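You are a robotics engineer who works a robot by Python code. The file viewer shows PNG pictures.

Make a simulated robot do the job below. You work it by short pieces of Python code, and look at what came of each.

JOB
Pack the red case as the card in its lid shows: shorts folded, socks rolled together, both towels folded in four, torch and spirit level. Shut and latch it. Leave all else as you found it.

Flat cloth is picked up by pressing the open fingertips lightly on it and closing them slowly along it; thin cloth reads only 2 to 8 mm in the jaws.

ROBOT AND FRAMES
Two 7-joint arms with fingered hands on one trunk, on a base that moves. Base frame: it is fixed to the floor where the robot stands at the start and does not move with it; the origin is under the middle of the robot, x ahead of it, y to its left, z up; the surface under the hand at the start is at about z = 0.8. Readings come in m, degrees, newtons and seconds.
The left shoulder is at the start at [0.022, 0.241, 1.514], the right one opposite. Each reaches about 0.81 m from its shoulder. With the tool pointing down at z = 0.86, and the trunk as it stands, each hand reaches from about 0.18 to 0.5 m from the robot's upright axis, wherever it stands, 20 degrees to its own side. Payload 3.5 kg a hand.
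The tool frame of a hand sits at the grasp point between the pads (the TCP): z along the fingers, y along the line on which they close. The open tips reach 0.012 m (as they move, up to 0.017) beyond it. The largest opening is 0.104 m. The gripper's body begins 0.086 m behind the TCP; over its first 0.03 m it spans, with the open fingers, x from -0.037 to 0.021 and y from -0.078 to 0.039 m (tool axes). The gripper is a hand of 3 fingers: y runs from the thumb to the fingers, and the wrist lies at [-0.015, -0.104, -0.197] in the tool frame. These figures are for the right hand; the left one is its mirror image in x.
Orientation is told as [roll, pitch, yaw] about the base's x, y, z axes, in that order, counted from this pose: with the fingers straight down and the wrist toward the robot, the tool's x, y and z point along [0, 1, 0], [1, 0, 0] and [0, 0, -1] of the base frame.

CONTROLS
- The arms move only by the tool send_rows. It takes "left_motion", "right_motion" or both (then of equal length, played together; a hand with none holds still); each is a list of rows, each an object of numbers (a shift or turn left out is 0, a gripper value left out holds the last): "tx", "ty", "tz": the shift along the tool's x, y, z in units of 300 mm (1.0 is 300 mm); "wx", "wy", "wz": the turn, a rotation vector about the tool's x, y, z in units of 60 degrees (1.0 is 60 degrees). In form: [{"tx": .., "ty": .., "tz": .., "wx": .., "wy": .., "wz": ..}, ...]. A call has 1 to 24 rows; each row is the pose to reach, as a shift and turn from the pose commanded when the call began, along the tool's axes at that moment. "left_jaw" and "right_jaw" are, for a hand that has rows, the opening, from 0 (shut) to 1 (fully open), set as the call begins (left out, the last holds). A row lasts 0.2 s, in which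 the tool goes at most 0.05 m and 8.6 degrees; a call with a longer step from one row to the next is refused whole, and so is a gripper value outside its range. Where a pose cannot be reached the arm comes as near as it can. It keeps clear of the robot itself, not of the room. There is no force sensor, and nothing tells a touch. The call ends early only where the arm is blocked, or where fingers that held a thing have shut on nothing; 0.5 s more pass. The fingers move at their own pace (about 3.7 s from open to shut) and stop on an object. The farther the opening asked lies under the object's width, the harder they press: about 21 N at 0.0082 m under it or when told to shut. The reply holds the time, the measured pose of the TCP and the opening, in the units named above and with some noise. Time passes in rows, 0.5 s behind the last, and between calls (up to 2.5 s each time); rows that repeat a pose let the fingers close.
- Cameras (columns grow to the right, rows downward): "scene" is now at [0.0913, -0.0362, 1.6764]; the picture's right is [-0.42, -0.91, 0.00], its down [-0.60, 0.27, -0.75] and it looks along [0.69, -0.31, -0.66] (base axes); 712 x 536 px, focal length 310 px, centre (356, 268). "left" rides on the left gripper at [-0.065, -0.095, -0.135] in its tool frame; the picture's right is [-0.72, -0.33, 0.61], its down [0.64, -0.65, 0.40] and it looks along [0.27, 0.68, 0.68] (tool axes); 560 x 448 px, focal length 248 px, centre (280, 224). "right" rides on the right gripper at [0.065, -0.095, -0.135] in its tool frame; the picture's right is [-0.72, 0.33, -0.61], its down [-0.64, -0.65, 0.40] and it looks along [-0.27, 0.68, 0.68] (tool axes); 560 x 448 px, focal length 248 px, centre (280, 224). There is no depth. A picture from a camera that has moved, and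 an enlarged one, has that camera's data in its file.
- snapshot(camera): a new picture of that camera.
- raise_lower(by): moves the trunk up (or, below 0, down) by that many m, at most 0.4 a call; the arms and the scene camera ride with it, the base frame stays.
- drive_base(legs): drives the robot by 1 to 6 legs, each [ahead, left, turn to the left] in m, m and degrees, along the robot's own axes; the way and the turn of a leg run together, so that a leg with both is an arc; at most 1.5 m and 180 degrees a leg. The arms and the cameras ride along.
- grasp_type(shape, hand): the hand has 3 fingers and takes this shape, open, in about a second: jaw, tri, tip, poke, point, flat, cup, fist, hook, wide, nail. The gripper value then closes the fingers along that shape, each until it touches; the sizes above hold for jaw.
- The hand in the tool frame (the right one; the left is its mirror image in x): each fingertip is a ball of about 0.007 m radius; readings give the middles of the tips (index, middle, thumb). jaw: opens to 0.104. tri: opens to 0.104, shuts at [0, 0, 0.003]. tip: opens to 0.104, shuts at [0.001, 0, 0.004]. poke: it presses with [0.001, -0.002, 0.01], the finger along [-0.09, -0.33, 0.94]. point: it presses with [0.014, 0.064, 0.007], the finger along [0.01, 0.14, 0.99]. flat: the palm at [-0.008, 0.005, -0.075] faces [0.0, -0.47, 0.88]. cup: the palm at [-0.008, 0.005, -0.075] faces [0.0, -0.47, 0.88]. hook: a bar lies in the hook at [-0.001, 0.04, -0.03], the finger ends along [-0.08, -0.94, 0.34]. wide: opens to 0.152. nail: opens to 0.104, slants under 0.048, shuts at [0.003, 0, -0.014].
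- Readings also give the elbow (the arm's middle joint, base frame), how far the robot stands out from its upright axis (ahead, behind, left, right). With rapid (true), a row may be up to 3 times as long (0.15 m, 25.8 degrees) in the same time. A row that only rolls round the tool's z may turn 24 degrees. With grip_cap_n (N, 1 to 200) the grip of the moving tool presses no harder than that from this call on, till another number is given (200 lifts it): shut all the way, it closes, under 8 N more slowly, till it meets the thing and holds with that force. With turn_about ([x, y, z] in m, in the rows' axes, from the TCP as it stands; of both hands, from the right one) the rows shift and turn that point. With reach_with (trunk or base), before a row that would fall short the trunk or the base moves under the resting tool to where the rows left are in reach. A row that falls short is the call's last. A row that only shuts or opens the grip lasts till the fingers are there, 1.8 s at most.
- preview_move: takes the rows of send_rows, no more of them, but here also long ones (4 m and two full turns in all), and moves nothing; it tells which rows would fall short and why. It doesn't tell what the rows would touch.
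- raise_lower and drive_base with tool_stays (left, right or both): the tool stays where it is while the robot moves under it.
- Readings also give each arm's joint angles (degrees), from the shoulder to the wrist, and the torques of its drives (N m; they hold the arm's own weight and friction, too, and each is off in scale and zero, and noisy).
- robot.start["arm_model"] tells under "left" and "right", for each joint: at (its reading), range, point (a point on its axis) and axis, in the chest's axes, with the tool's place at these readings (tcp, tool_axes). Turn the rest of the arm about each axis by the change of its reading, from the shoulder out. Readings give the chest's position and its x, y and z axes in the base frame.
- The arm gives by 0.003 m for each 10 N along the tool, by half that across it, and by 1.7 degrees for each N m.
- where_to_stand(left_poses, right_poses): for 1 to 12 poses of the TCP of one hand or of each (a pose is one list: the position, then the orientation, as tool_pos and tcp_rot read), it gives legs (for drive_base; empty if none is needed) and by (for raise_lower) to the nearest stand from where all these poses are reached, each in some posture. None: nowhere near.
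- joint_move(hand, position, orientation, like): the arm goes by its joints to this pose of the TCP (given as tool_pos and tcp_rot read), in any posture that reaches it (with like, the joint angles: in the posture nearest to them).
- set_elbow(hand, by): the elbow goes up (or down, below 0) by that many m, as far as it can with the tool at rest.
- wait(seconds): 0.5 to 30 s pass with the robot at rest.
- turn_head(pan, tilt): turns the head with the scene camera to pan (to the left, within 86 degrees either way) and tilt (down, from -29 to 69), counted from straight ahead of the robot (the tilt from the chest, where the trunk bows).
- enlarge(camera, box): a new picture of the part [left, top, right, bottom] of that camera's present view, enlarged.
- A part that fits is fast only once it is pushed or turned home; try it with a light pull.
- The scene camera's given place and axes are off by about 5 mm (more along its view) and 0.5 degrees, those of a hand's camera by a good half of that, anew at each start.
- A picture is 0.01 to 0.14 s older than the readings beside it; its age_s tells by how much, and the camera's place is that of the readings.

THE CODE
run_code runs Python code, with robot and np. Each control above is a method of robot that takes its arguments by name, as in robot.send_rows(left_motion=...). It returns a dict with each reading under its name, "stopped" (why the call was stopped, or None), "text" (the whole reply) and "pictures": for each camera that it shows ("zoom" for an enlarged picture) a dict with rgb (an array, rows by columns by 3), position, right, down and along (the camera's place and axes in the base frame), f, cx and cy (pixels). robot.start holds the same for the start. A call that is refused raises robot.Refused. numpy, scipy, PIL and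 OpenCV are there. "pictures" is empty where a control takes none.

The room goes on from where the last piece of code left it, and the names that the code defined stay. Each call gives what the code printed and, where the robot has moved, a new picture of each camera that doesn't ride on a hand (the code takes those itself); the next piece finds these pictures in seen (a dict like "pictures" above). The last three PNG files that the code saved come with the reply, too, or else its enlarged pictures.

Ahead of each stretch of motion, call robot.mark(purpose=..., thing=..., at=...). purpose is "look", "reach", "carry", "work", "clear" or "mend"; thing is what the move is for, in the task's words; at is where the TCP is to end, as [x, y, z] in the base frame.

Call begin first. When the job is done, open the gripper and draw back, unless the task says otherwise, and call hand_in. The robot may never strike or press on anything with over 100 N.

Request:
begin()

```text
The code runs in /workdir/runs/start0.
t: 0.0
left_tool_pos: [0.2807, -0.0397, 1.0539]
left_tcp_rot: [0.0, 0.0, 0.0]
left_width: 0.1035
left_shape: jaw
left_fingertips: [[-0.0068, 0.058, 0.0026], [0.0104, 0.0589, 0.004], [-0.0006, -0.0583, 0.0017]]
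left_joint angles: [6.7, 3.1, -66.0, 103.7, -26.5, -87.8, 64.1]
left_joint torques: [4.02, -4.69, 0.68, 5.18, -0.46, 0.32, 0.01]
left_elbow: [0.067, 0.23, 1.214]
right_tool_pos: [0.3964, -0.4059, 0.9838]
right_tcp_rot: [0.0, 0.0, 0.0]
right_width: 0.1035
right_shape: jaw
right_fingertips: [[0.0051, 0.058, 0.0033], [-0.0103, 0.0593, 0.0043], [-0.0001, -0.059, 0.0022]]
right_joint angles: [-5.6, 26.1, 5.3, 85.5, 32.4, -45.8, -9.4]
right_joint torques: [6.27, 8.22, 3.6, 5.98, 0.17, 0.4, 0.02]
right_elbow: [0.023, -0.376, 1.243]
trunk travel left (down, up): [-0.608, 0.146]
robot x, y, heading: [0.0005, -0.0007, 0.2]
stands out: [0.47, 0.24, 0.3, 0.46]
chest position: [0.0017, 0.0, 1.514]
chest axes: [[1.0, 0.0, -0.0048], [0.0, 1.0, 0.0], [0.0048, 0.0, 1.0]]
head pan, tilt: [-24.6, 41.1]
at 0 s; pictures: scene
```

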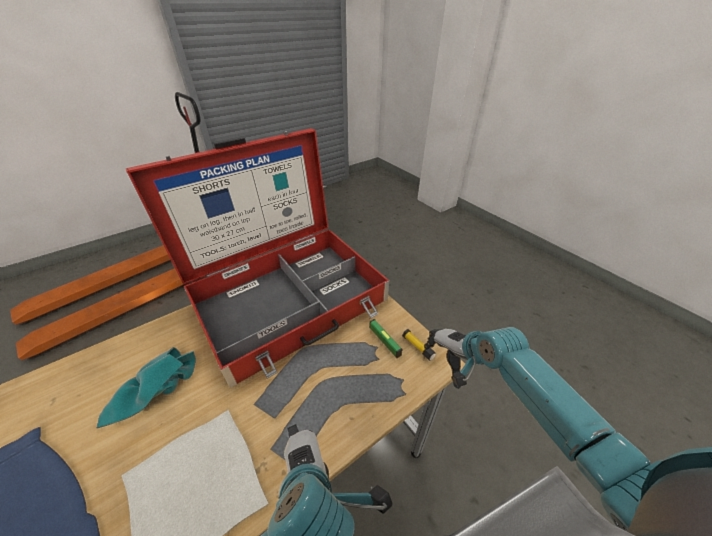

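```python
print(robot.start.keys())
for k,v in robot.start.items():
    if k not in('pictures','text'): print(k, v)
p=robot.start['pictures']['scene']; print({k:v for k,v in p.items() if k!='rgb'})
r=robot.enlarge(camera='scene',box=[140,135,340,285])
r=robot.enlarge(camera='scene',box=[170,220,410,400])
r=robot.enlarge(camera='scene',box=[240,300,460,465])
```

```text
dict_keys(['stopped', 'text', 't', 'left_tool_pos', 'left_tcp_rot', 'left_width', 'left_shape', 'left_fingertips', 'left_joint angles', 'left_joint torques', 'left_elbow', 'right_tool_pos', 'right_tcp_rot', 'right_width', 'right_shape', 'right_fingertips', 'right_joint angles', 'right_joint torques', 'right_elbow', 'trunk travel left (down, up)', 'robot x, y, heading', 'stands out', 'chest position', 'chest axes', 'head pan, tilt', 'pictures', 'arm_model'])
stopped None
t 0.0
left_tool_pos [0.2807, -0.0397, 1.0539]
left_tcp_rot [0.0, 0.0, 0.0]
left_width 0.1035
left_shape jaw
left_fingertips [[-0.0068, 0.058, 0.0026], [0.0104, 0.0589, 0.004], [-0.0006, -0.0583, 0.0017]]
left_joint angles [6.7, 3.1, -66.0, 103.7, -26.5, -87.8, 64.1]
left_joint torques [4.02, -4.69, 0.68, 5.18, -0.46, 0.32, 0.01]
left_elbow [0.067, 0.23, 1.214]
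right_tool_pos [0.3964, -0.4059, 0.9838]
right_tcp_rot [0.0, 0.0, 0.0]
right_width 0.1035
right_shape jaw
right_fingertips [[0.0051, 0.058, 0.0033], [-0.0103, 0.0593, 0.0043], [-0.0001, -0.059, 0.0022]]
right_joint angles [-5.6, 26.1, 5.3, 85.5, 32.4, -45.8, -9.4]
right_joint torques [6.27, 8.22, 3.6, 5.98, 0.17, 0.4, 0.02]
right_elbow [0.023, -0.376, 1.243]
trunk travel left (down, up) [-0.608, 0.146]
robot x, y, heading [0.0005, -0.0007, 0.2]
stands out [0.47, 0.24, 0.3, 0.46]
chest position [0.0017, 0.0, 1.514]
chest axes [[1.0, 0.0, -0.0048], [0.0, 1.0, 0.0], [0.0048, 0.0, 1.0]]
head pan, tilt [-24.6, 41.1]
arm_model {'left': {'at': [6.68, 3.08, -66.03, 103.67, -26.52, -87.77, 64.13], 'range': [[-66.0, 170.0], [-23.0, 147.0], [-147.0, 147.0], [2.0, 144.0], [-164.0, 164.0], [-115.0, 115.0], [-172.0, 172.0]], 'point': [[0.02, 0.1735, 0.0], [0.02, 0.2405, 0.0], [0.0305, 0.2454, -0.0897], [0.0668, 0.2305, -0.2992], [0.1058, 0.1457, -0.3061], [0.1759, -0.0246, -0.262], [0.2092, -0.0246, -0.3058]], 'axis': [[0.0, -1.0, 0.0], [0.9932, 0.0, 0.1164], [-0.1162, -0.0537, 0.9918], [-0.905, -0.4056, -0.128], [-0.3701, 0.8993, -0.233], [-0.7163, -0.4359, -0.5449], [-0.6056, 0.0002, 0.7958]], 'slides': [False, False, False, False, False, False, False], 'tcp': [0.2812, -0.0397, -0.4588], 'tool_axes': [[0.0005, 1.0, 0.0001], [1.0, -0.0005, 0.0047], [0.0047, 0.0001, -1.0]]}, 'right': {'at': [-5.58, 26.13, 5.33, 85.52, 32.37, -45.83, -9.36], 'range': [[-66.0, 170.0], [-23.0, 147.0], [-147.0, 147.0], [2.0, 144.0], [-164.0, 164.0], [-115.0, 115.0], [-172.0, 172.0]], 'point': [[0.02, -0.1735, 0.0], [0.02, -0.2405, 0.0], [0.0121, -0.2804, -0.0808], [0.0223, -0.3758, -0.2711], [0.1053, -0.3987, -0.3078], [0.2918, -0.4209, -0.3316], [0.3251, -0.4209, -0.3753]], 'axis': [[0.0, -1.0, 0.0], [-0.9953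, 0.0, 0.0972], [-0.0873, -0.4405, -0.8935], [-0.0497, -0.8939, 0.4455], [0.9851, -0.1175, -0.1257], [-0.1302, -0.9866, -0.0984], [0.6058, -0.0006, -0.7956]], 'slides': [False, False, False, False, False, False, False], 'tcp': [0.3972, -0.4059, -0.5283], 'tool_axes': [[0.0008, 1.0, -0.0001], [1.0, -0.0008, 0.005], [0.005, -0.0001, -1.0]]}}
{'position': array([ 0.0913, -0.0362,  1.6764]), 'right': array([-0.4157, -0.9095,  0.    ]), 'down': array([-0.5973,  0.273 , -0.7541]), 'along': array([ 0.6859, -0.3134, -0.6568]), 'f': 310.4, 'cx': 356.0, 'cy': 268.0, 'age_s': 0.104}
at 0 s; pictures: 002_zoom.png, 003_zoom.png, 004_zoom.png
```

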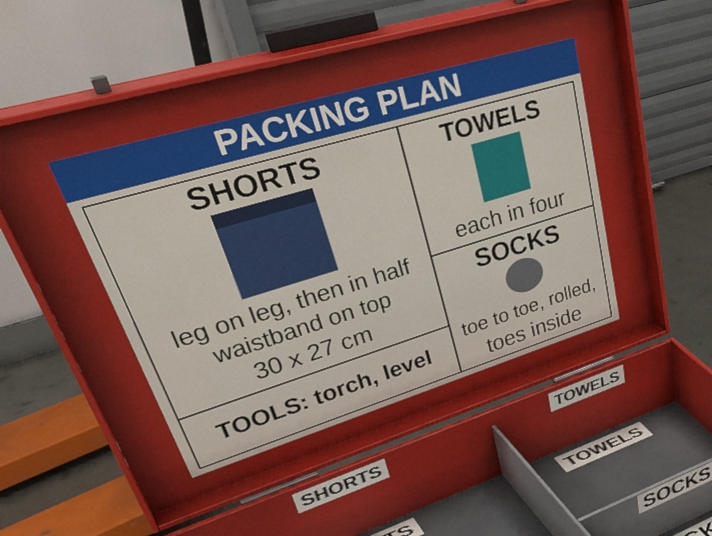

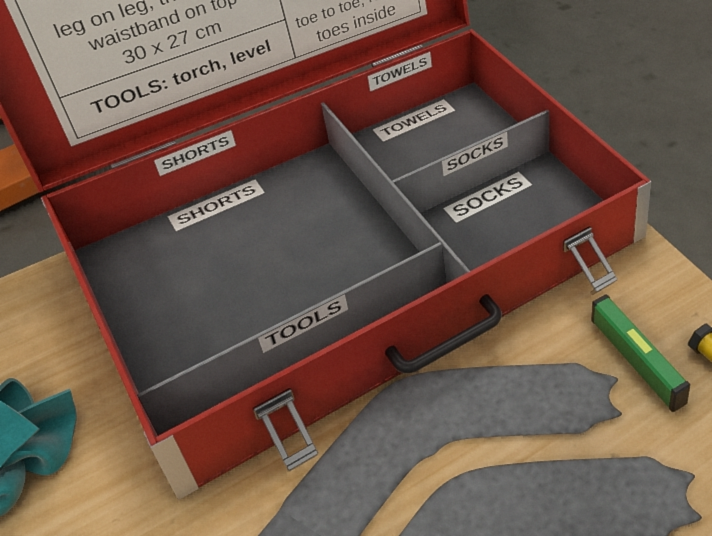

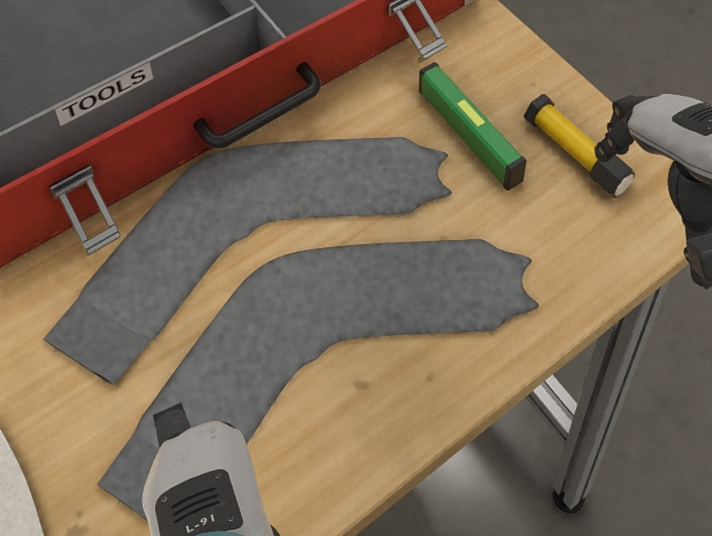

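```python
import numpy as np, cv2
from PIL import Image
from scipy.spatial.transform import Rotation as Rot
np.set_printoptions(precision=4,suppress=True)
def ray(p,u,v):
    d=np.array(p['along'])+np.array(p['right'])*(u-p['cx'])/p['f']+np.array(p['down'])*(v-p['cy'])/p['f']
    return np.array(p['position']),d
def bp(p,u,v,z=0.8):
    o,d=ray(p,u,v); return o+d*(z-o[2])/d[2]
def proj(p,X):
    X=np.asarray(X,float); q=X-np.array(p['position']); zz=q@np.array(p['along'])
    return np.stack([p['cx']+p['f']*(q@np.array(p['right']))/zz,p['cy']+p['f']*(q@np.array(p['down']))/zz],-1)
def tri(obs):
    A=np.zeros((3,3));b=np.zeros(3)
    for p,u,v in obs:
        o,d=ray(p,u,v); d=d/np.linalg.norm(d); M=np.eye(3)-np.outer(d,d); A+=M;b+=M@o
    X=np.linalg.solve(A,b)
    return X,[np.round(proj(p,X)-np.array([u,v]),1) for p,u,v in obs]
def top(p,x0,x1,y0,y1,z=0.8,s=1000,name=None,grid=0.05):
    # top view: up = +x, left = +y
    H=int(round((x1-x0)*s));W=int(round((y1-y0)*s))
    xs=x1-np.arange(H)/s; ys=y1-np.arange(W)/s
    X=np.stack([np.repeat(xs[:,None],W,1),np.repeat(ys[None,:],H,0),np.full((H,W),z)],-1)
    uv=proj(p,X).astype(np.float32)
    im=cv2.remap(np.ascontiguousarray(p['rgb']),uv[...,0]-0.5,uv[...,1]-0.5,cv2.INTER_CUBIC)
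    if grid:
        ov=im.copy()
        for x in np.arange(np.ceil(x0/grid-1e-6)*grid,x1,grid):
            r=int(round((x1-x)*s)); cv2.line(ov,(0,r),(W,r),(255,255,255),1)
        for y in np.arange(np.ceil(y0/grid-1e-6)*grid,y1,grid):
            c=int(round((y1-y)*s)); cv2.line(ov,(c,0),(c,H),(255,255,255),1)
        im=cv2.addWeighted(ov,0.25,im,0.75,0)
        for x in np.arange(np.ceil(x0/grid-1e-6)*grid,x1,grid):
            r=int(round((x1-x)*s)); cv2.putText(im,'%.2f'%x,(2,r-2),0,0.38,(255,255,0),1)
        for y in np.arange(np.ceil(y0/grid-1e-6)*grid,y1,grid):
            c=int(round((y1-y)*s)); cv2.putText(im,'%.2f'%y,(c+2,12),0,0.38,(255,255,0),1)
    if name: Image.fromarray(im).save(name)
    return im
P0=robot.start['pictures']['scene']
top(P0,0.2,1.1,-0.65,0.6,s=850,name='t0.png')
robot.mark(purpose='look',thing='shorts and towels',at=[0.2807,-0.0397,1.0539])
r=robot.turn_head(pan=30,tilt=52)
P1=r['pictures']['scene']
print(r['text'])
```

```text
Traceback (most recent call last):
  File "code2", line 44, in <module>
    P1=r['pictures']['scene']
       ~~~~~~~~~~~~~^^^^^^^^^
KeyError: 'scene'
at 2 s; pictures: scene, t0.png
```

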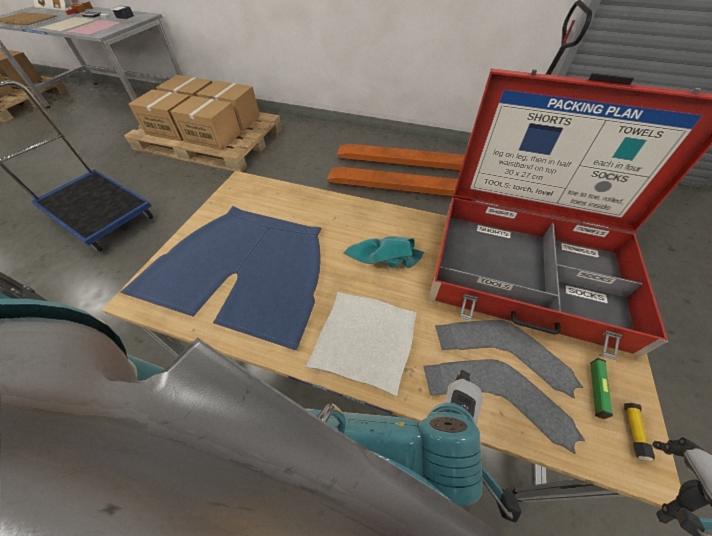

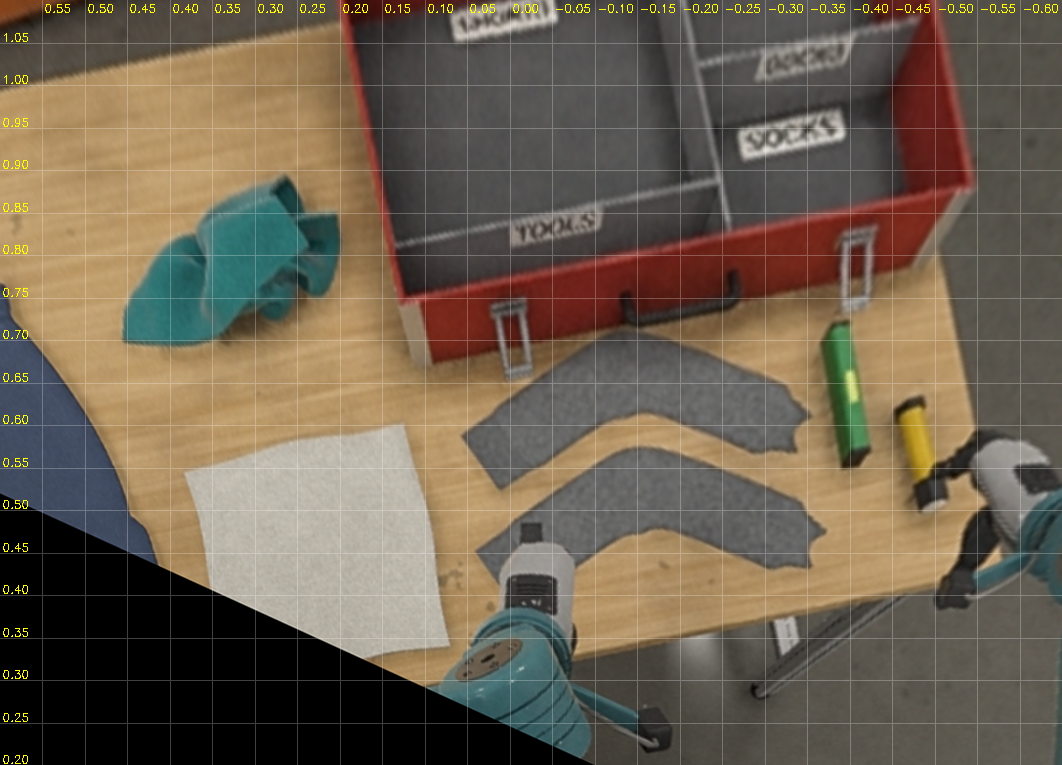

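```python
print(r['text'])
P1=seen['scene']; print({k:v for k,v in P1.items() if k!='rgb'})
top(P1,0.0,1.3,-0.65,1.4,s=600,name='t1.png',grid=0.1)
z1=robot.enlarge(camera='scene',box=[110,190,340,362])['pictures']['zoom']
z2=robot.enlarge(camera='scene',box=[330,215,440,298])['pictures']['zoom']
print({k:v for k,v in z2.items() if k!='rgb'}, z2['rgb'].shape)
Image.fromarray(z1['rgb']).save('z1.png');Image.fromarray(z2['rgb']).save('z2.png')
```

```text
t: 1.6
left_tool_pos: [0.2807, -0.0397, 1.0539]
left_tcp_rot: [0.0, 0.0, 0.0]
left_width: 0.1035
left_shape: jaw
left_fingertips: [[-0.0068, 0.058, 0.0026], [0.0104, 0.0589, 0.004], [-0.0006, -0.0583, 0.0017]]
left_joint angles: [6.7, 3.1, -66.0, 103.7, -26.5, -87.8, 64.1]
left_joint torques: [4.09, -4.79, 0.7, 5.24, -0.46, 0.32, 0.01]
left_elbow: [0.067, 0.23, 1.214]
right_tool_pos: [0.3964, -0.4059, 0.9838]
right_tcp_rot: [0.0, 0.0, 0.0]
right_width: 0.1035
right_shape: jaw
right_fingertips: [[0.0051, 0.058, 0.0033], [-0.0103, 0.0593, 0.0043], [-0.0001, -0.059, 0.0022]]
right_joint angles: [-5.6, 26.1, 5.3, 85.5, 32.4, -45.8, -9.4]
right_joint torques: [6.61, 8.26, 3.58, 6.0, 0.14, 0.4, 0.02]
right_elbow: [0.023, -0.376, 1.243]
trunk travel left (down, up): [-0.608, 0.146]
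robot x, y, heading: [0.0005, -0.0007, 0.2]
stands out: [0.47, 0.24, 0.3, 0.46]
chest position: [0.0017, 0.0, 1.514]
chest axes: [[1.0, 0.0, -0.0048], [0.0, 1.0, 0.0], [0.0048, 0.0, 1.0]]
head pan, tilt: [29.9, 52.0]
{'position': array([0.0792, 0.0385, 1.6607]), 'right': array([ 0.4989, -0.8666,  0.    ]), 'down': array([-0.6827, -0.393 , -0.616 ]), 'along': array([ 0.5339,  0.3073, -0.7877]), 'f': 310.4, 'cx': 356.0, 'cy': 268.0, 'age_s': 0.126}
{'position': array([0.0792, 0.0385, 1.6607]), 'right': array([ 0.4989, -0.8666,  0.    ]), 'down': array([-0.6827, -0.393 , -0.616 ]), 'along': array([ 0.5339,  0.3073, -0.7877]), 'f': 2004.4, 'cx': 168.7, 'cy': 342.3, 'age_s': 0.126} (536, 712, 3)
at 2 s; pictures: t1.png, z1.png, z2.png
```

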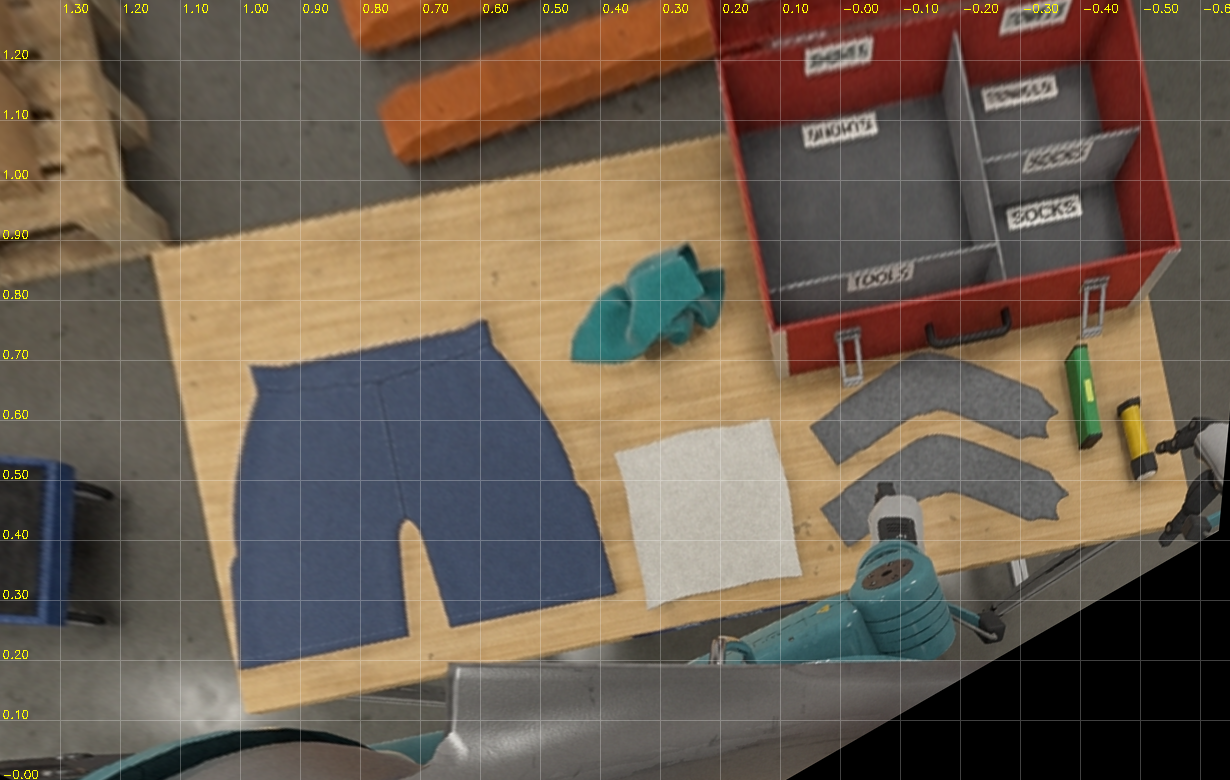

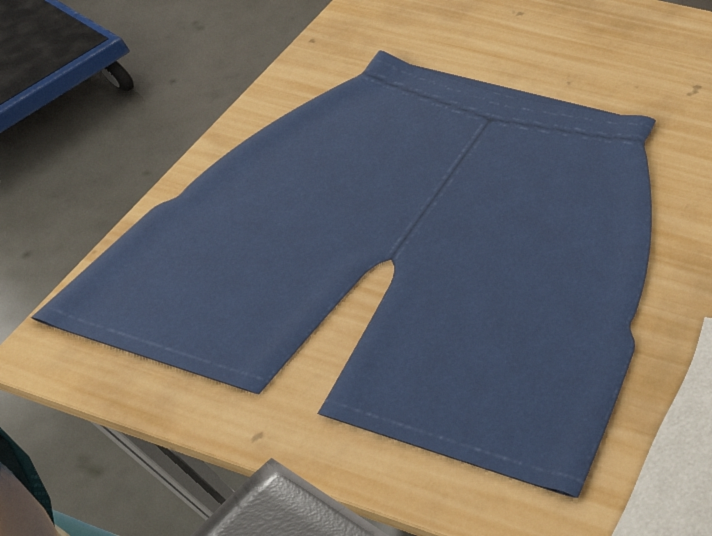

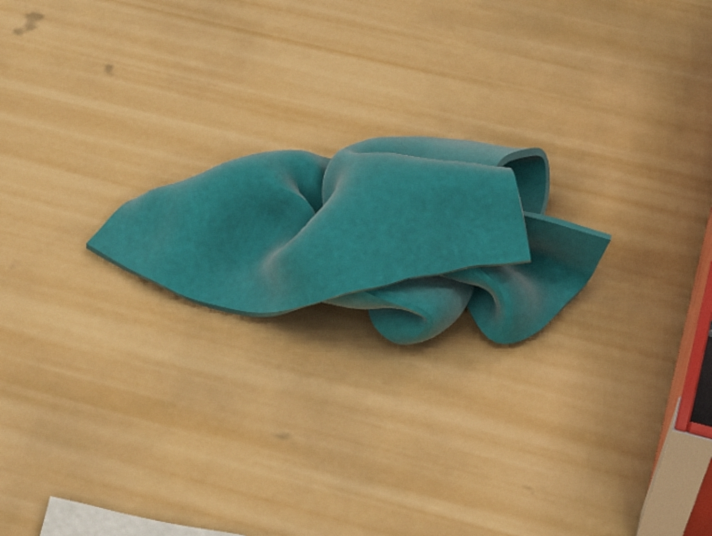

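```python
import time
def snap(c,name=None):
    p=robot.snapshot(camera=c)['pictures'][c]
    if name: Image.fromarray(p['rgb']).save(name)
    return p
def zoom(c,box,name=None):
    p=robot.enlarge(camera=c,box=[int(b) for b in box])['pictures']['zoom']
    if name: Image.fromarray(p['rgb']).save(name)
    return p
L0=snap('left','l0.png');R0=snap('right','r0.png')
z3=zoom('scene',[420,170,680,366],'z3.png')
print({k:v for k,v in L0.items() if k!='rgb'});print({k:v for k,v in R0.items() if k!='rgb'})
```

```text
{'position': array([ 0.1867, -0.1041,  1.1882]), 'right': array([-0.3273, -0.7178, -0.6145]), 'down': array([-0.653 ,  0.6418, -0.4021]), 'along': array([ 0.683 ,  0.2697, -0.6788]), 'f': 247.9, 'cx': 280.0, 'cy': 224.0, 'age_s': 0.12}
{'position': array([ 0.302 , -0.3413,  1.1192]), 'right': array([ 0.3262, -0.7205,  0.612 ]), 'down': array([-0.6538, -0.6395, -0.4045]), 'along': array([ 0.6828, -0.2681, -0.6797]), 'f': 247.9, 'cx': 280.0, 'cy': 224.0, 'age_s': 0.137}
at 2 s; pictures: l0.png, r0.png, z3.png
```

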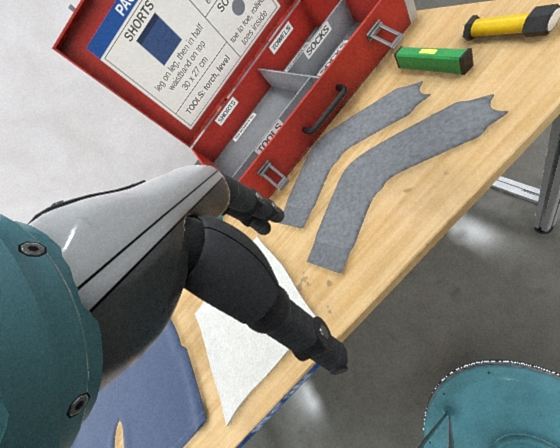

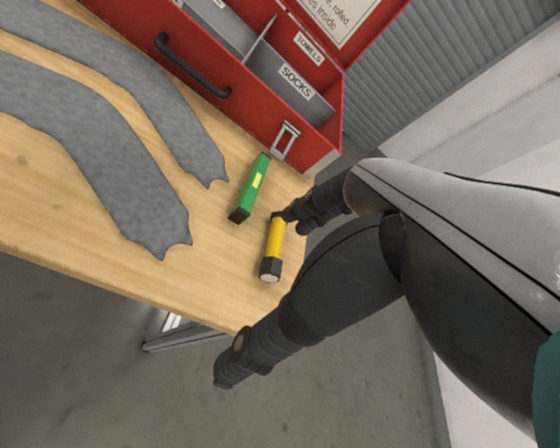

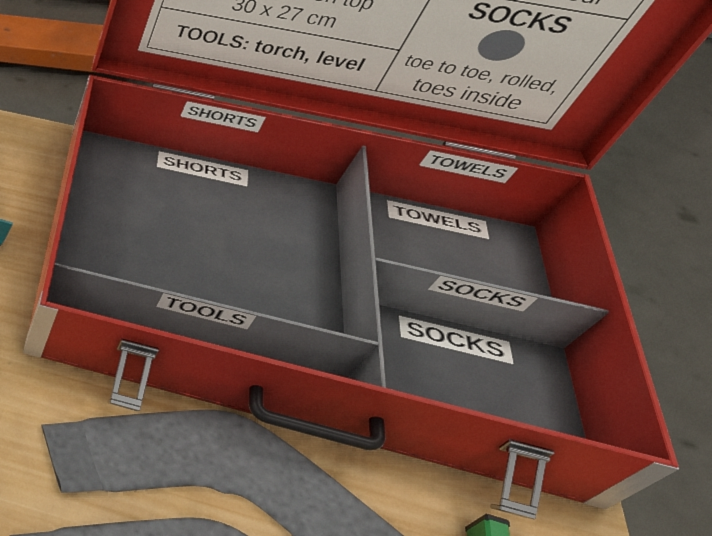

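```python
zl=zoom('left',[260,20,540,244],'a.png')
zr=zoom('right',[100,80,360,288],'b.png')
zs=zoom('scene',[410,290,690,500],'c.png')
```

```text
at 2 s; pictures: a.png, b.png, c.png
```

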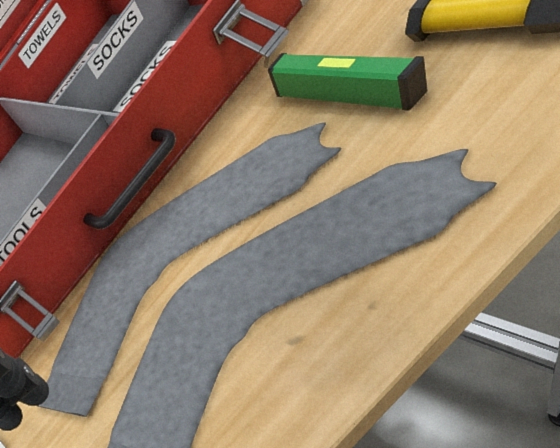

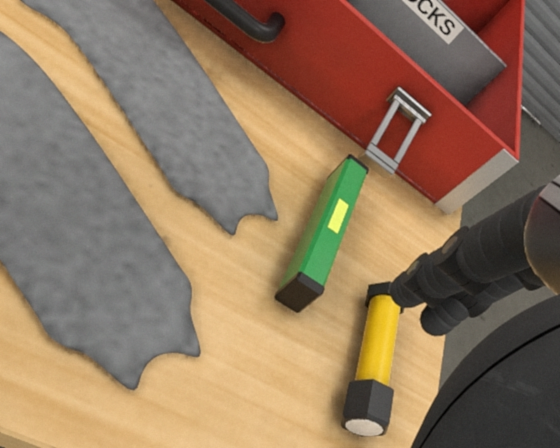

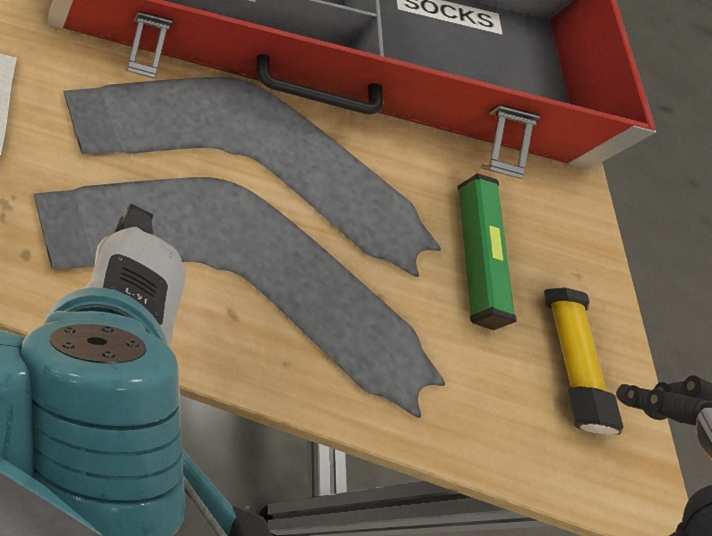

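```python
for nm,a,b,c in [('s1a',(325,123),(277,219),(440,249)),('s1b',(340,149),(233,235),(417,276)),('s2a',(468,150),(199,355),(444,384)),('s2b',(496,184),(134,389),(419,417)),('levelvial',(337,63),(339,215),(497,243))]:
    print(nm,tri([(zl,*a),(zr,*b),(zs,*c)]), tri([(zl,*a),(zr,*b)])[0])
print('case FR top',tri([(zr,519,160),(zs,656,130),(z3,679,467)]))
print('case FR bot',tri([(zr,444,213),(zs,578,166)]))
print('latch R',tri([(zr,412,101),(zs,516,112),(zl,233,17)]))
print('handle',tri([(zr,278,22),(zs,376,88),(zl,158,134)]))
```

```text
s1a (array([ 0.5997, -0.3482,  0.8152]), [array([-0.7, -6.9]), array([1.9, 4. ]), array([-8.3, -0.3])]) [ 0.6001 -0.3456  0.8121]
s1b (array([ 0.56  , -0.3319,  0.8143]), [array([ 0.4, -6.5]), array([1.6, 3.2]), array([-7.6, -0.7])]) [ 0.5621 -0.3298  0.8096]
s2a (array([ 0.4682, -0.3658,  0.8142]), [array([ 1.7, -7.8]), array([1.5, 4.8]), array([-8.6, -2.6])]) [ 0.471  -0.3643  0.808 ]
s2b (array([ 0.428 , -0.3492,  0.8142]), [array([ 3.4, -7.3]), array([1. , 4.3]), array([-7.8, -3.4])]) [ 0.4309 -0.3478  0.8076]
levelvial (array([ 0.6152, -0.3814,  0.8468]), [array([-0.9, -8.3]), array([2.2, 5.3]), array([-10.2,  -0.9])]) [ 0.6139 -0.3777  0.8451]
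case FR top (array([ 0.776 , -0.4805,  0.9163]), [array([8.6, 1.7]), array([-5.6, -0.3]), array([-6.3, -0.5])])
case FR bot (array([ 0.7747, -0.4733,  0.8166]), [array([4.4, 0.3]), array([-5.5,  0.2])])
latch R (array([ 0.7494, -0.3711,  0.8841]), [array([2.2, 8. ]), array([-8.5,  3.2]), array([-7.3, -7. ])])
handle (array([ 0.7256, -0.2466,  0.8606]), [array([2.5, 5.4]), array([-6.9,  2.6]), array([-3.7, -5.9])])
at 2 s; pictures: none, as the robot has not moved
```

```python
ZT=0.808
for nm,u,v in [('FL',104,310),('BL',238,170),('FR',679,503)]:
    print(nm,bp(P1,u,v,ZT))
print('FR from P0', bp(P0,456,383,ZT))
# shorts corners
for nm,u,v in [('hemL',32,319),('hemLi',260,393),('hemRi',319,412),('hemR',579,497),('wL',382,51),('wR',655,120),('crotch',391,259)]:
    print(nm,bp(z1,u,v,ZT))
for x in [0.55,0.65,0.75,0.85,0.95]:
    try:
        r=robot.where_to_stand(right_poses=[[x,-0.1,0.82,0,0,0]])
        print(x,{k:v for k,v in r.items() if k not in('pictures',)})
    except Exception as e: print(x,e)
```

```text
FL [0.1149 0.976  0.808 ]
BL [0.8838 1.1321 0.808 ]
FR [ 0.4438 -0.568   0.808 ]
FR from P0 [ 0.398  -0.5049  0.808 ]
hemL [0.1824 0.9911 0.808 ]
hemLi [0.2404 0.7123 0.808 ]
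hemRi [0.2545 0.6451 0.808 ]
hemR [0.3114 0.3687 0.808 ]
wL [0.6867 0.973  0.808 ]
wR [0.7604 0.5844 0.808 ]
crotch [0.4322 0.7172 0.808 ]
0.55 {'stopped': None, 'text': 'legs: []\nby: -0.3', 'legs': [], 'by': -0.3}
0.65 {'stopped': None, 'text': 'legs: [[0.075, 0.0, 0.0]]\nby: -0.3', 'legs': [[0.075, 0.0, 0.0]], 'by': -0.3}
0.75 {'stopped': None, 'text': 'legs: [[0.075, 0.0, 0.0]]\nby: -0.5', 'legs': [[0.075, 0.0, 0.0]], 'by': -0.5}
0.85 {'stopped': None, 'text': 'legs: [[0.15, 0.0, 0.0], [0.0, 0.0, 15.0]]\nby: -0.4', 'legs': [[0.15, 0.0, 0.0], [0.0, 0.0, 15.0]], 'by': -0.4}
0.95 {'stopped': None, 'text': 'legs: [[0.15, 0.0, 0.0], [0.0, 0.0, 60.0]]\nby: -0.4', 'legs': [[0.15, 0.0, 0.0], [0.0, 0.0, 60.0]], 'by': -0.4}
at 2 s; pictures: scene
```

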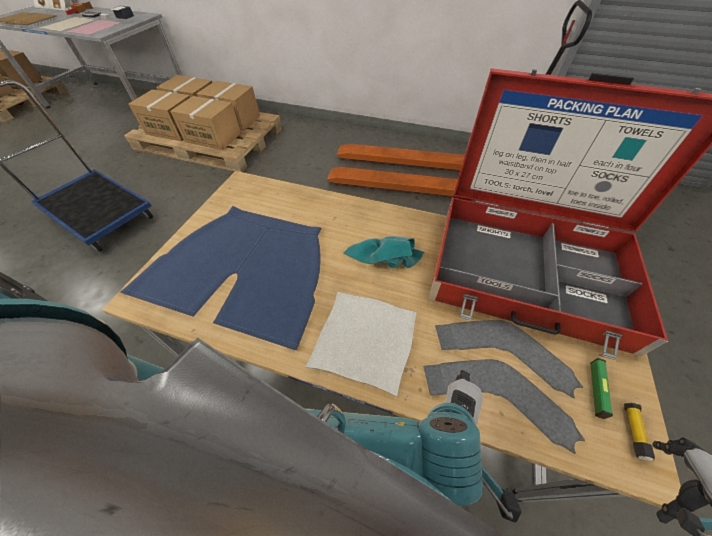

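```python
R0m=np.array([[0,1,0],[1,0,0],[0,0,-1.]]).T  # columns: tool x,y,z
def Rof(rpy): return Rot.from_euler('xyz',rpy,degrees=True).as_matrix()@R0m
def rpyof(R): return Rot.from_matrix(R@R0m.T).as_euler('xyz',degrees=True)
def rel(p0,Ra,p1,Rb):
    t=Ra.T@(np.asarray(p1)-p0)/0.3; w=np.degrees(Rot.from_matrix(Ra.T@Rb).as_rotvec())/60
    return dict(tx=float(t[0]),ty=float(t[1]),tz=float(t[2]),wx=float(w[0]),wy=float(w[1]),wz=float(w[2]))
pr=np.array(robot.start['right_tool_pos'])
for x in [0.5,0.6,0.65,0.7,0.75,0.8]:
    r=robot.preview_move(right_motion=[rel(pr,Rof([0,0,0]),[x,-0.24,0.82],Rof([0,0,0]))])
    print(x,r['text'])
print(r.keys())
for x in [0.55,0.6,0.65,0.7,0.75,0.8,0.85,0.9,0.95,1.0,1.1]:
    r=robot.where_to_stand(right_poses=[[x,-0.15,0.82,0,0,0]],left_poses=[[x,0.15,0.82,0,0,0]])
    print(x,r['text'].replace('\n',' '))
```

```text
0.5 right hand would fall short: row 1 (row 1: the arm is stretched; short by 0.054 m and 0.0 degrees; the last pose is in reach with the trunk moved by -0.1 m; with reach_with the robot looks for a place from which the rows are in reach)
right fingertips at the last pose, as now bent (base frame): [[0.558, -0.234, 0.817], [0.559, -0.251, 0.816], [0.441, -0.24, 0.818]]
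0.6 right hand would fall short: row 1 (row 1: the arm is stretched; short by 0.131 m and 0.0 degrees; the last pose is in reach with the trunk moved by -0.25 m; with reach_with the robot looks for a place from which the rows are in reach)
right fingertips at the last pose, as now bent (base frame): [[0.658, -0.234, 0.817], [0.659, -0.251, 0.816], [0.541, -0.24, 0.818]]
0.65 right hand would fall short: row 1 (row 1: the arm is stretched; short by 0.171 m and 0.0 degrees; the last pose is in reach with the trunk moved by -0.3 m; with reach_with the robot looks for a place from which the rows are in reach)
right fingertips at the last pose, as now bent (base frame): [[0.708, -0.234, 0.817], [0.709, -0.251, 0.816], [0.591, -0.24, 0.818]]
0.7 right hand would fall short: row 1 (row 1: the arm is stretched; short by 0.213 m and 0.0 degrees; the last pose is in reach with the trunk moved by -0.35 m; with reach_with the robot looks for a place from which the rows are in reach)
right fingertips at the last pose, as now bent (base frame): [[0.758, -0.234, 0.817], [0.759, -0.251, 0.816], [0.641, -0.24, 0.818]]
0.75 right hand would fall short: row 1 (row 1: the arm is stretched; short by 0.255 m and 0.0 degrees; the last pose is in reach with the trunk moved by -0.45 m; with reach_with the robot looks for a place from which the rows are in reach)
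right fingertips at the last pose, as now bent (base frame): [[0.808, -0.234, 0.817], [0.809, -0.251, 0.816], [0.691, -0.24, 0.818]]
0.8 right hand would fall short: row 1 (row 1: the arm is stretched; short by 0.299 m and 0.0 degrees; the last pose is in reach with the trunk moved by -0.55 m; with reach_with the robot looks for a place from which the rows are in reach)
right fingertips at the last pose, as now bent (base frame): [[0.858, -0.234, 0.817], [0.859, -0.251, 0.816], [0.741, -0.24, 0.818]]
dict_keys(['stopped', 'text', 'right hand would fall short', 'right fingertips at the last pose, as now bent (base frame)', 'pictures'])
0.55 legs: [] by: -0.3
0.6 legs: [] by: -0.4
0.65 legs: [] by: -0.4
0.7 legs: [] by: -0.5
0.75 legs: [[0.075, 0.0, 0.0]] by: -0.5
0.8 legs: [[0.15, 0.0, 0.0]] by: -0.4
0.85 legs: [[0.225, 0.0, 0.0]] by: -0.3
0.9 legs: [[0.225, 0.0, 0.0]] by: -0.3
0.95 legs: None by: None
1.0 legs: None by: None
1.1 legs: None by: None
at 2 s; pictures: scene
```

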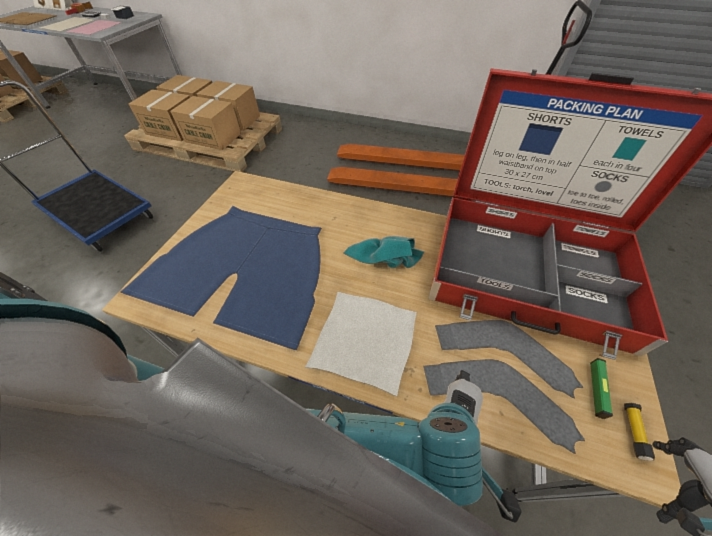

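```python
TH=11.7
def Rz(a): return Rot.from_euler('z',a,degrees=True).as_matrix()
def B(p): return Rz(TH)@np.asarray(p,float)      # table frame -> base
def T(p): return Rz(-TH)@np.asarray(p,float)
def RT(rpy): return Rz(TH)@Rof(rpy)
def pose(p,rpy): return [float(a) for a in list(B(p))+list(rpyof(RT(rpy)))]
for nm,u,v in [('rim FL',46,304),('rim FR',679,467),('rim BL',92,77),('rim BR',586,173)]:
    print(nm,T(bp(z3,u,v,0.914)))
for zz in (0.89,0.90):
  for nm,u,v in [('div tools L',55,263),('div tools R',378,344),('div back',364,146),('div front',385,386),('div sock L',376,259),('div sock R',608,311)]:
    print(zz,nm,T(bp(z3,u,v,zz)))
for nm,u,v in [('floor BL',84,131),('floor shorts BR',338,184),('floor towel BR',537,224),('floor sock BR',567,347)]:
    print(nm,T(bp(z3,u,v,0.814)))
hem=[[0.41,0.90,0.82],[0.41,0.615,1.05],[0.41,0.33,0.83]]
wst=[[0.83,0.79,0.82],[0.83,0.615,0.98],[0.83,0.44,0.83]]
for yh,yw in [(0,0),(30,0),(-30,0),(45,45),(-45,-45)]:
    a=robot.where_to_stand(left_poses=[pose(p,[0,0,yh]) for p in hem],right_poses=[pose(p,[0,0,yw]) for p in wst])
    b=robot.where_to_stand(right_poses=[pose(p,[0,0,yh]) for p in hem],left_poses=[pose(p,[0,0,yw]) for p in wst])
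    print(yh,yw,'A',a['legs'],a['by'],'B',b['legs'],b['by'])
```

```text
rim FL [ 0.6677 -0.0376  0.914 ]
rim FR [ 0.6655 -0.6354  0.914 ]
rim BL [ 1.0651 -0.036   0.914 ]
rim BR [ 1.0714 -0.6336  0.914 ]
0.89 div tools L [ 0.748 -0.04   0.89 ]
0.89 div tools R [ 0.7453 -0.3877  0.89  ]
0.89 div back [ 1.0677 -0.3912  0.89  ]
0.89 div front [ 0.6919 -0.3911  0.89  ]
0.89 div sock L [ 0.8706 -0.3934  0.89  ]
0.89 div sock R [ 0.8718 -0.6328  0.89  ]
0.9 div tools L [ 0.7394 -0.0392  0.9   ]
0.9 div tools R [ 0.7367 -0.3824  0.9   ]
0.9 div back [ 1.0549 -0.3858  0.9   ]
0.9 div front [ 0.684  -0.3857  0.9   ]
0.9 div sock L [ 0.8604 -0.3881  0.9   ]
0.9 div sock R [ 0.8616 -0.6243  0.9   ]
floor BL [ 1.0709 -0.0483  0.814 ]
floor shorts BR [ 1.0734 -0.3936  0.814 ]
floor towel BR [ 1.0781 -0.6401  0.814 ]
floor sock BR [ 0.8757 -0.6396  0.814 ]
0 0 A None None B None None
30 0 A None None B None None
-30 0 A None None B None None
45 45 A None None B None None
-45 -45 A None None B None None
at 2 s; pictures: scene
```

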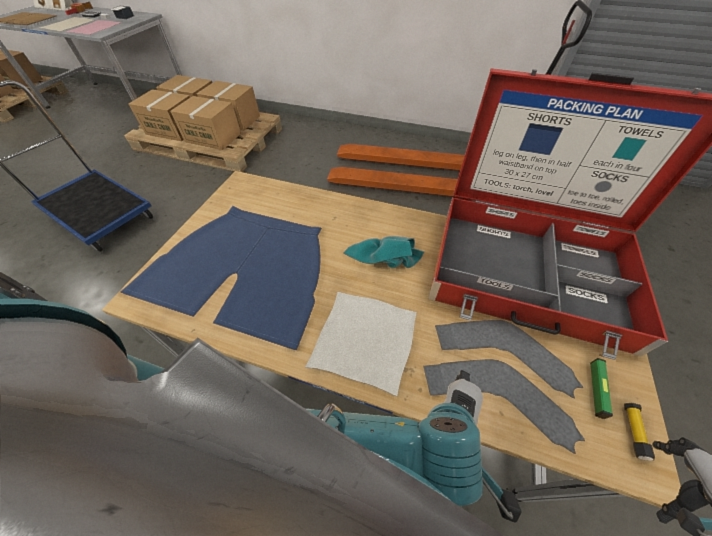

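```python
AM=robot.start['arm_model']
def rotm(a,t):
    K=np.array([[0,-a[2],a[1]],[a[2],0,-a[0]],[-a[1],a[0],0]]); return np.eye(3)+np.sin(t)*K+(1-np.cos(t))*K@K
ARM={}
for h in('left','right'):
    m=AM[h]; ax=np.array(m['axis']); ax/=np.linalg.norm(ax,axis=1)[:,None]
    U,_,Vt=np.linalg.svd(np.array(m['tool_axes']).T)
    ARM[h]=dict(at=np.array(m['at']),ax=ax,pt=np.array(m['point']),tcp=np.array(m['tcp']),R=U@Vt,rng=np.array(m['range']))
def fk(h,q,full=False):
    m=ARM[h]; R=np.eye(3); t=np.zeros(3); pts=[];axs=[]
    for i in range(7):
        pts.append(R@m['pt'][i]+t); axs.append(R@m['ax'][i])
        Ri=rotm(m['ax'][i],np.radians(q[i]-m['at'][i])); t=R@(m['pt'][i]-Ri@m['pt'][i])+t; R=R@Ri
    p=R@m['tcp']+t; Rt=R@m['R']
    return (p,Rt,np.array(pts),np.array(axs)) if full else (p,Rt)
def ik(h,p,R,q0,it=60,margin=3):
    q=np.array(q0,float); rng=ARM[h]['rng']
    for k in range(it):
        pc,Rc,pts,axs=fk(h,q,True)
        e=np.r_[p-pc,0.3*Rot.from_matrix(R@Rc.T).as_rotvec()]
        if np.linalg.norm(e)<3e-4: break
        J=np.vstack([np.cross(axs,pc-pts).T,0.3*axs.T])
        for _ in range(3):
            dq=J.T@np.linalg.solve(J@J.T+1e-3*np.eye(6),e)
            bad=((q<=rng[:,0]+margin+1e-6)&(dq<0))|((q>=rng[:,1]-margin-1e-6)&(dq>0))
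            if not bad.any(): break
            J[:,bad]=0
        dq=np.degrees(dq); dq*=min(1,20/max(1e-9,np.abs(dq).max()))
        q=np.clip(q+dq,rng[:,0]+margin,rng[:,1]-margin)
    return q,np.linalg.norm(e)
for h in ARM:
    p,R,pts,axs=fk(h,np.zeros(7),True); print(h,p,'\n',R,'\n',pts,'\n',axs)
```

```text
left [-0.0153  0.2254 -0.8005] 
 [[-0.0001  0.7987 -0.6018]
 [ 1.      0.     -0.0001]
 [-0.     -0.6018 -0.7987]] 
 [[ 0.02    0.1735  0.    ]
 [ 0.02    0.2405  0.    ]
 [ 0.02    0.2405 -0.0904]
 [ 0.0488  0.2405 -0.3016]
 [ 0.0201  0.2405 -0.3907]
 [ 0.0201  0.2405 -0.5801]
 [ 0.02    0.2405 -0.6351]] 
 [[ 0.     -1.      0.    ]
 [ 1.      0.      0.0001]
 [-0.      0.      1.    ]
 [-0.0001 -1.      0.    ]
 [-0.0001  0.      1.    ]
 [ 0.0001 -1.      0.0001]
 [-0.0001  0.      1.    ]]
right [-0.0153 -0.2255 -0.8004] 
 [[-0.      0.7987 -0.6017]
 [ 1.     -0.     -0.0001]
 [-0.0001 -0.6017 -0.7987]] 
 [[ 0.02   -0.1735  0.    ]
 [ 0.02   -0.2405  0.    ]
 [ 0.02   -0.2406 -0.0905]
 [ 0.0488 -0.2406 -0.3016]
 [ 0.02   -0.2406 -0.3907]
 [ 0.02   -0.2406 -0.58  ]
 [ 0.02   -0.2405 -0.635 ]] 
 [[ 0.     -1.      0.    ]
 [-1.      0.     -0.    ]
 [-0.     -0.0001 -1.    ]
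 [ 0.0001 -1.      0.0001]
 [ 0.     -0.0001 -1.    ]
 [ 0.     -1.      0.0001]
 [ 0.0001 -0.0001 -1.    ]]
at 2 s; pictures: none, as the robot has not moved
```

```python
import re
def need(x,z,y=-0.2255,rpy=[0,0,0]):
    t=robot.preview_move(right_motion=[rel(pr,Rof([0,0,0]),[x,y,z],Rof(rpy))])['text']
    if 'would fall short' not in t or 'would fall short: no' in t: return 0,t
    m=re.search(r'trunk moved by (-?[\d.]+)',t)
    return (float(m.group(1)) if m else None),t
t0=time.time()
for z in (0.82,0.6):
    last='x'
    for x in np.arange(0.40,0.92,0.01):
        n,t=need(x,z)
        if n!=last: print(z,round(x,2),n, t[:300] if n in(None,0) else ''); last=n
        if n is None: break
print(time.time()-t0)
```

```text
0.82 0.4 0 every row is in reach
right fingertips at the last pose, as now bent (base frame): [[0.458, -0.22, 0.817], [0.459, -0.237, 0.816], [0.341, -0.225, 0.818]]
0.82 0.44 -0.1 
0.82 0.51 -0.15 
0.82 0.56 -0.2 
0.82 0.6 -0.25 
0.82 0.64 -0.3 
0.82 0.68 -0.35 
0.82 0.71 -0.4 
0.82 0.74 -0.45 
0.82 0.77 -0.5 
0.82 0.79 -0.55 
0.82 0.81 -0.6 
0.82 0.82 -0.5 
0.82 0.83 -0.55 
0.82 0.85 -0.6 
0.82 0.87 -0.3 
0.6 0.4 -0.25 
0.6 0.44 -0.3 
0.6 0.52 -0.35 
0.6 0.59 -0.4 
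0.6 0.65 -0.45 
0.6 0.7 -0.5 
0.6 0.75 -0.55 
0.6 0.79 -0.6 
0.6 0.82 -0.55 
0.6 0.83 -0.6 
0.6 0.87 -0.3 
20.06793212890625
at 2 s; pictures: scene
```

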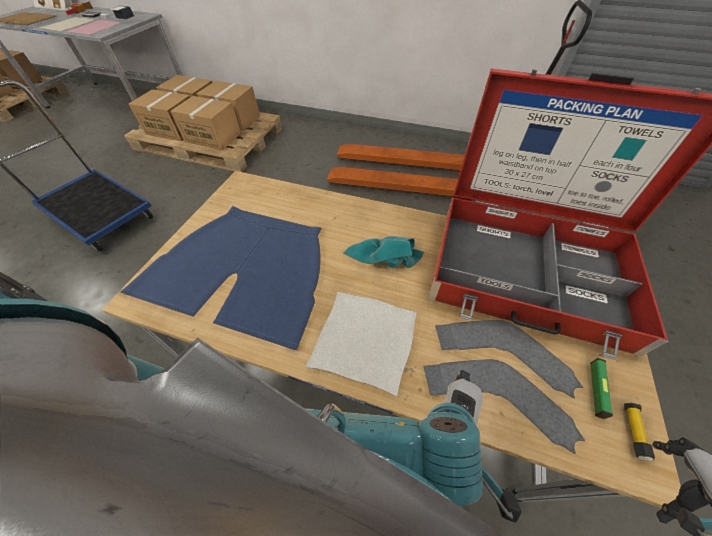

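```python
from scipy.spatial.transform import Slerp
S={'r':robot.start}; CMD={}
def upd(r,sync=()):
    S['r']=r
    for h in sync: CMD[h]=(T(r[h+'_tool_pos']),Rz(-TH)@Rof(r[h+'_tcp_rot']))
    return r
upd(robot.start,('left','right'))
def meas(h): r=S['r']; return T(r[h+'_tool_pos']),Rz(-TH)@Rof(r[h+'_tcp_rot'])
def basepose():
    x,y,a=S['r']['robot x, y, heading']; p=T([x,y,0]); return np.array([p[0],p[1],a-TH])
def st(hs=('left','right'),j=False):
    r=S['r']
    if r.get('stopped'): print('STOPPED:',r['stopped'])
    for k in r:
        if 'short' in k: print(k,r[k])
    for h in hs:
        p,R=meas(h); print(h,'T',p,'rpy',np.round(rpyof(R),1),'err mm',np.round((p-CMD[h][0])*1000,1),'w',r[h+'_width'])
        if j: print('   q',r[h+'_joint angles'],'tq',r[h+'_joint torques'],'elbow',T(r[h+'_elbow']))
    print('t',r['t'],'base',basepose(),'chest z',r['chest position'][2])
def asR(o): 
    o=np.asarray(o,float); return o if o.shape==(3,3) else Rof(o)
def path(h,wps,start=None,dense=40):
    # wps: list of (pos,orient or None); returns dense list of poses, each segment 'dense' samples
    p0,Ra=start if start is not None else CMD[h]; out=[(p0,Ra)]
    for p,o in wps:
        p=p0 if p is None else np.asarray(p,float); Rb=Ra if o is None else asR(o)
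        w=Rot.from_matrix(Rb@Ra.T).as_rotvec()
        for s in np.linspace(0,1,dense+1)[1:]: out.append((p0+(p-p0)*s,Rot.from_rotvec(w*s).as_matrix()@Ra))
        p0,Ra=p,Rb
    return out
def sample(paths,step=0.04,ang=7.5,ease=True):
    n=len(next(iter(paths.values()))); c=np.zeros(n)
    for P in paths.values():
        d=[0]+[max(np.linalg.norm(P[i][0]-P[i-1][0])/step,np.degrees(Rot.from_matrix(P[i][1]@P[i-1][1].T).magnitude())/ang) for i in range(1,n)]
        c=np.maximum(c,d)
    c=np.cumsum(c+1e-9); tot=c[-1]
    if ease and tot>2.5:
        N=int(np.ceil(tot+1)); w=np.ones(N); w[0]=0.5;w[-1]=0.5; s=np.cumsum(w)/w.sum()*tot
    else:
        N=max(1,int(np.ceil(tot-1e-6))); s=np.arange(1,N+1)/N*tot
    idx=np.interp(s,c,np.arange(n)); out={}
    for h,P in paths.items():
        L=[]
        for f in idx:
            i=min(int(f),n-2); a=f-i
            w=Rot.from_matrix(P[i+1][1]@P[i][1].T).as_rotvec()
            L.append((P[i][0]*(1-a)+P[i+1][0]*a,Rot.from_rotvec(w*a).as_matrix()@P[i][1]))
        out[h]=L
    return out
def send(rows,jaw={},preview=False,**kw):
    N=len(next(iter(rows.values()))); nch=int(np.ceil(N/24)); per=int(np.ceil(N/nch)); 
    if preview:
        k=np.unique(np.round(np.linspace(0,N-1,min(N,24))).astype(int))
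        a={h+'_motion':[rel(*CMD[h],*L[i]) for i in k] for h,L in rows.items()}
        t=robot.preview_move(**a)['text']; return '\n'.join(l for l in t.split('\n') if 'fingertips' not in l)
    for s in range(0,N,per):
        a={h+'_motion':[rel(*CMD[h],*x) for x in L[s:s+per]] for h,L in rows.items()}
        for h,w in jaw.items():
            if w is not None and h in rows: a[h+'_jaw']=float(np.clip(w/0.104,0,1))
        r=robot.send_rows(**a,**kw); upd(r)
        for h,L in rows.items(): CMD[h]=L[s:s+per][-1]
        if r['stopped'] or any('short' in k for k in r):
            print('!!',r['stopped'],[(k,r[k]) for k in r if 'short' in k]); upd(r,tuple(rows)); return False
    return True
def go(left=None,right=None,lj=None,rj=None,step=0.04,ang=7.5,hold=0,preview=False,ease=True,**kw):
    paths={h:path(h,w) for h,w in(('left',left),('right',right)) if w is not None}
    rows=sample(paths,step,ang,ease)
    for h in rows: rows[h]+= [rows[h][-1]]*hold
    return send(rows,{'left':lj,'right':rj},preview,**kw)
def mark(p,thing,at): robot.mark(purpose=p,thing=thing,at=[float(a) for a in B(at)])
Lr=[(T([0.38,0.20,1.02]),Rz(-TH)@Rof([0,0,0]))];Rr=[(T([0.44,-0.27,1.02]),Rz(-TH)@Rof([0,0,0]))]
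print(go(Lr,Rr,preview=True))
mark('reach','shorts',[0.41,0.90,0.83])
go(Lr,Rr,lj=0.05,rj=0.05); st(j=True)
r=robot.raise_lower(by=-0.3,tool_stays='both'); upd(r,('left','right')); print(r['text'])
```

```text
every row is in reach
left T [0.413  0.1194 1.0201] rpy [  0.    0.  -11.7] err mm [0.3 0.6 0.1] w 0.05
   q [8.8, 37.5, -46.9, 107.0, 1.2, -61.2, 56.6] tq [6.02, 3.23, 3.09, 4.7, -0.43, 0.3, 0.05] elbow [0.1591 0.3837 1.268 ]
right T [ 0.3765 -0.3539  1.0203] rpy [  0.    0.  -11.8] err mm [ 0.4 -0.3  0.3] w 0.0504
   q [1.5, 12.4, -4.0, 95.0, 8.9, -58.4, 5.9] tq [7.81, 2.14, 1.71, 6.51, 0.15, 0.49, -0.03] elbow [-0.0056 -0.3083  1.22  ]
t 3.8 base [  0.0003  -0.0008 -11.5   ] chest z 1.5143
t: 7.5
left_tool_pos: [0.38, 0.2002, 1.0209]
left_tcp_rot: [0.0, 0.0, 0.0]
left_width: 0.05
left_shape: jaw
left_fingertips: [[-0.006, 0.0312, 0.0039], [0.0108, 0.0319, 0.0041], [0.0003, -0.0325, 0.0031]]
left_joint angles: [26.2, 43.5, -35.9, 141.0, 23.5, -100.0, 54.6]
left_joint torques: [6.4, 3.69, 3.35, 2.6, -0.49, 0.48, 0.01]
left_elbow: [0.153, 0.436, 1.097]
left hand out of reach, approached as far as the arm can: row 1
right_tool_pos: [0.4399, -0.2698, 1.0212]
right_tcp_rot: [0.0, -0.1, 0.0]
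right_width: 0.0504
right_shape: jaw
right_fingertips: [[0.0056, 0.0325, 0.0042], [-0.0108, 0.0324, 0.0033], [0.0008, -0.0331, 0.0027]]
right_joint angles: [16.8, 16.7, 0.0, 127.8, 15.6, -102.5, 10.4]
right_joint torques: [9.26, 3.4, 1.68, 4.71, -0.02, 0.49, 0.01]
right_elbow: [0.136, -0.327, 1.026]
trunk travel left (down, up): [-0.394, 0.36]
robot x, y, heading: [0.0005, -0.0007, 0.2]
stands out: [0.51, 0.24, 0.51, 0.39]
chest position: [0.0225, -0.0, 1.3023]
chest axes: [[0.998, 0.0, -0.0631], [0.0, 1.0, 0.0], [0.0631, 0.0, 0.998]]
head pan, tilt: [29.9, 52.0]
at 7 s; pictures: scene
```

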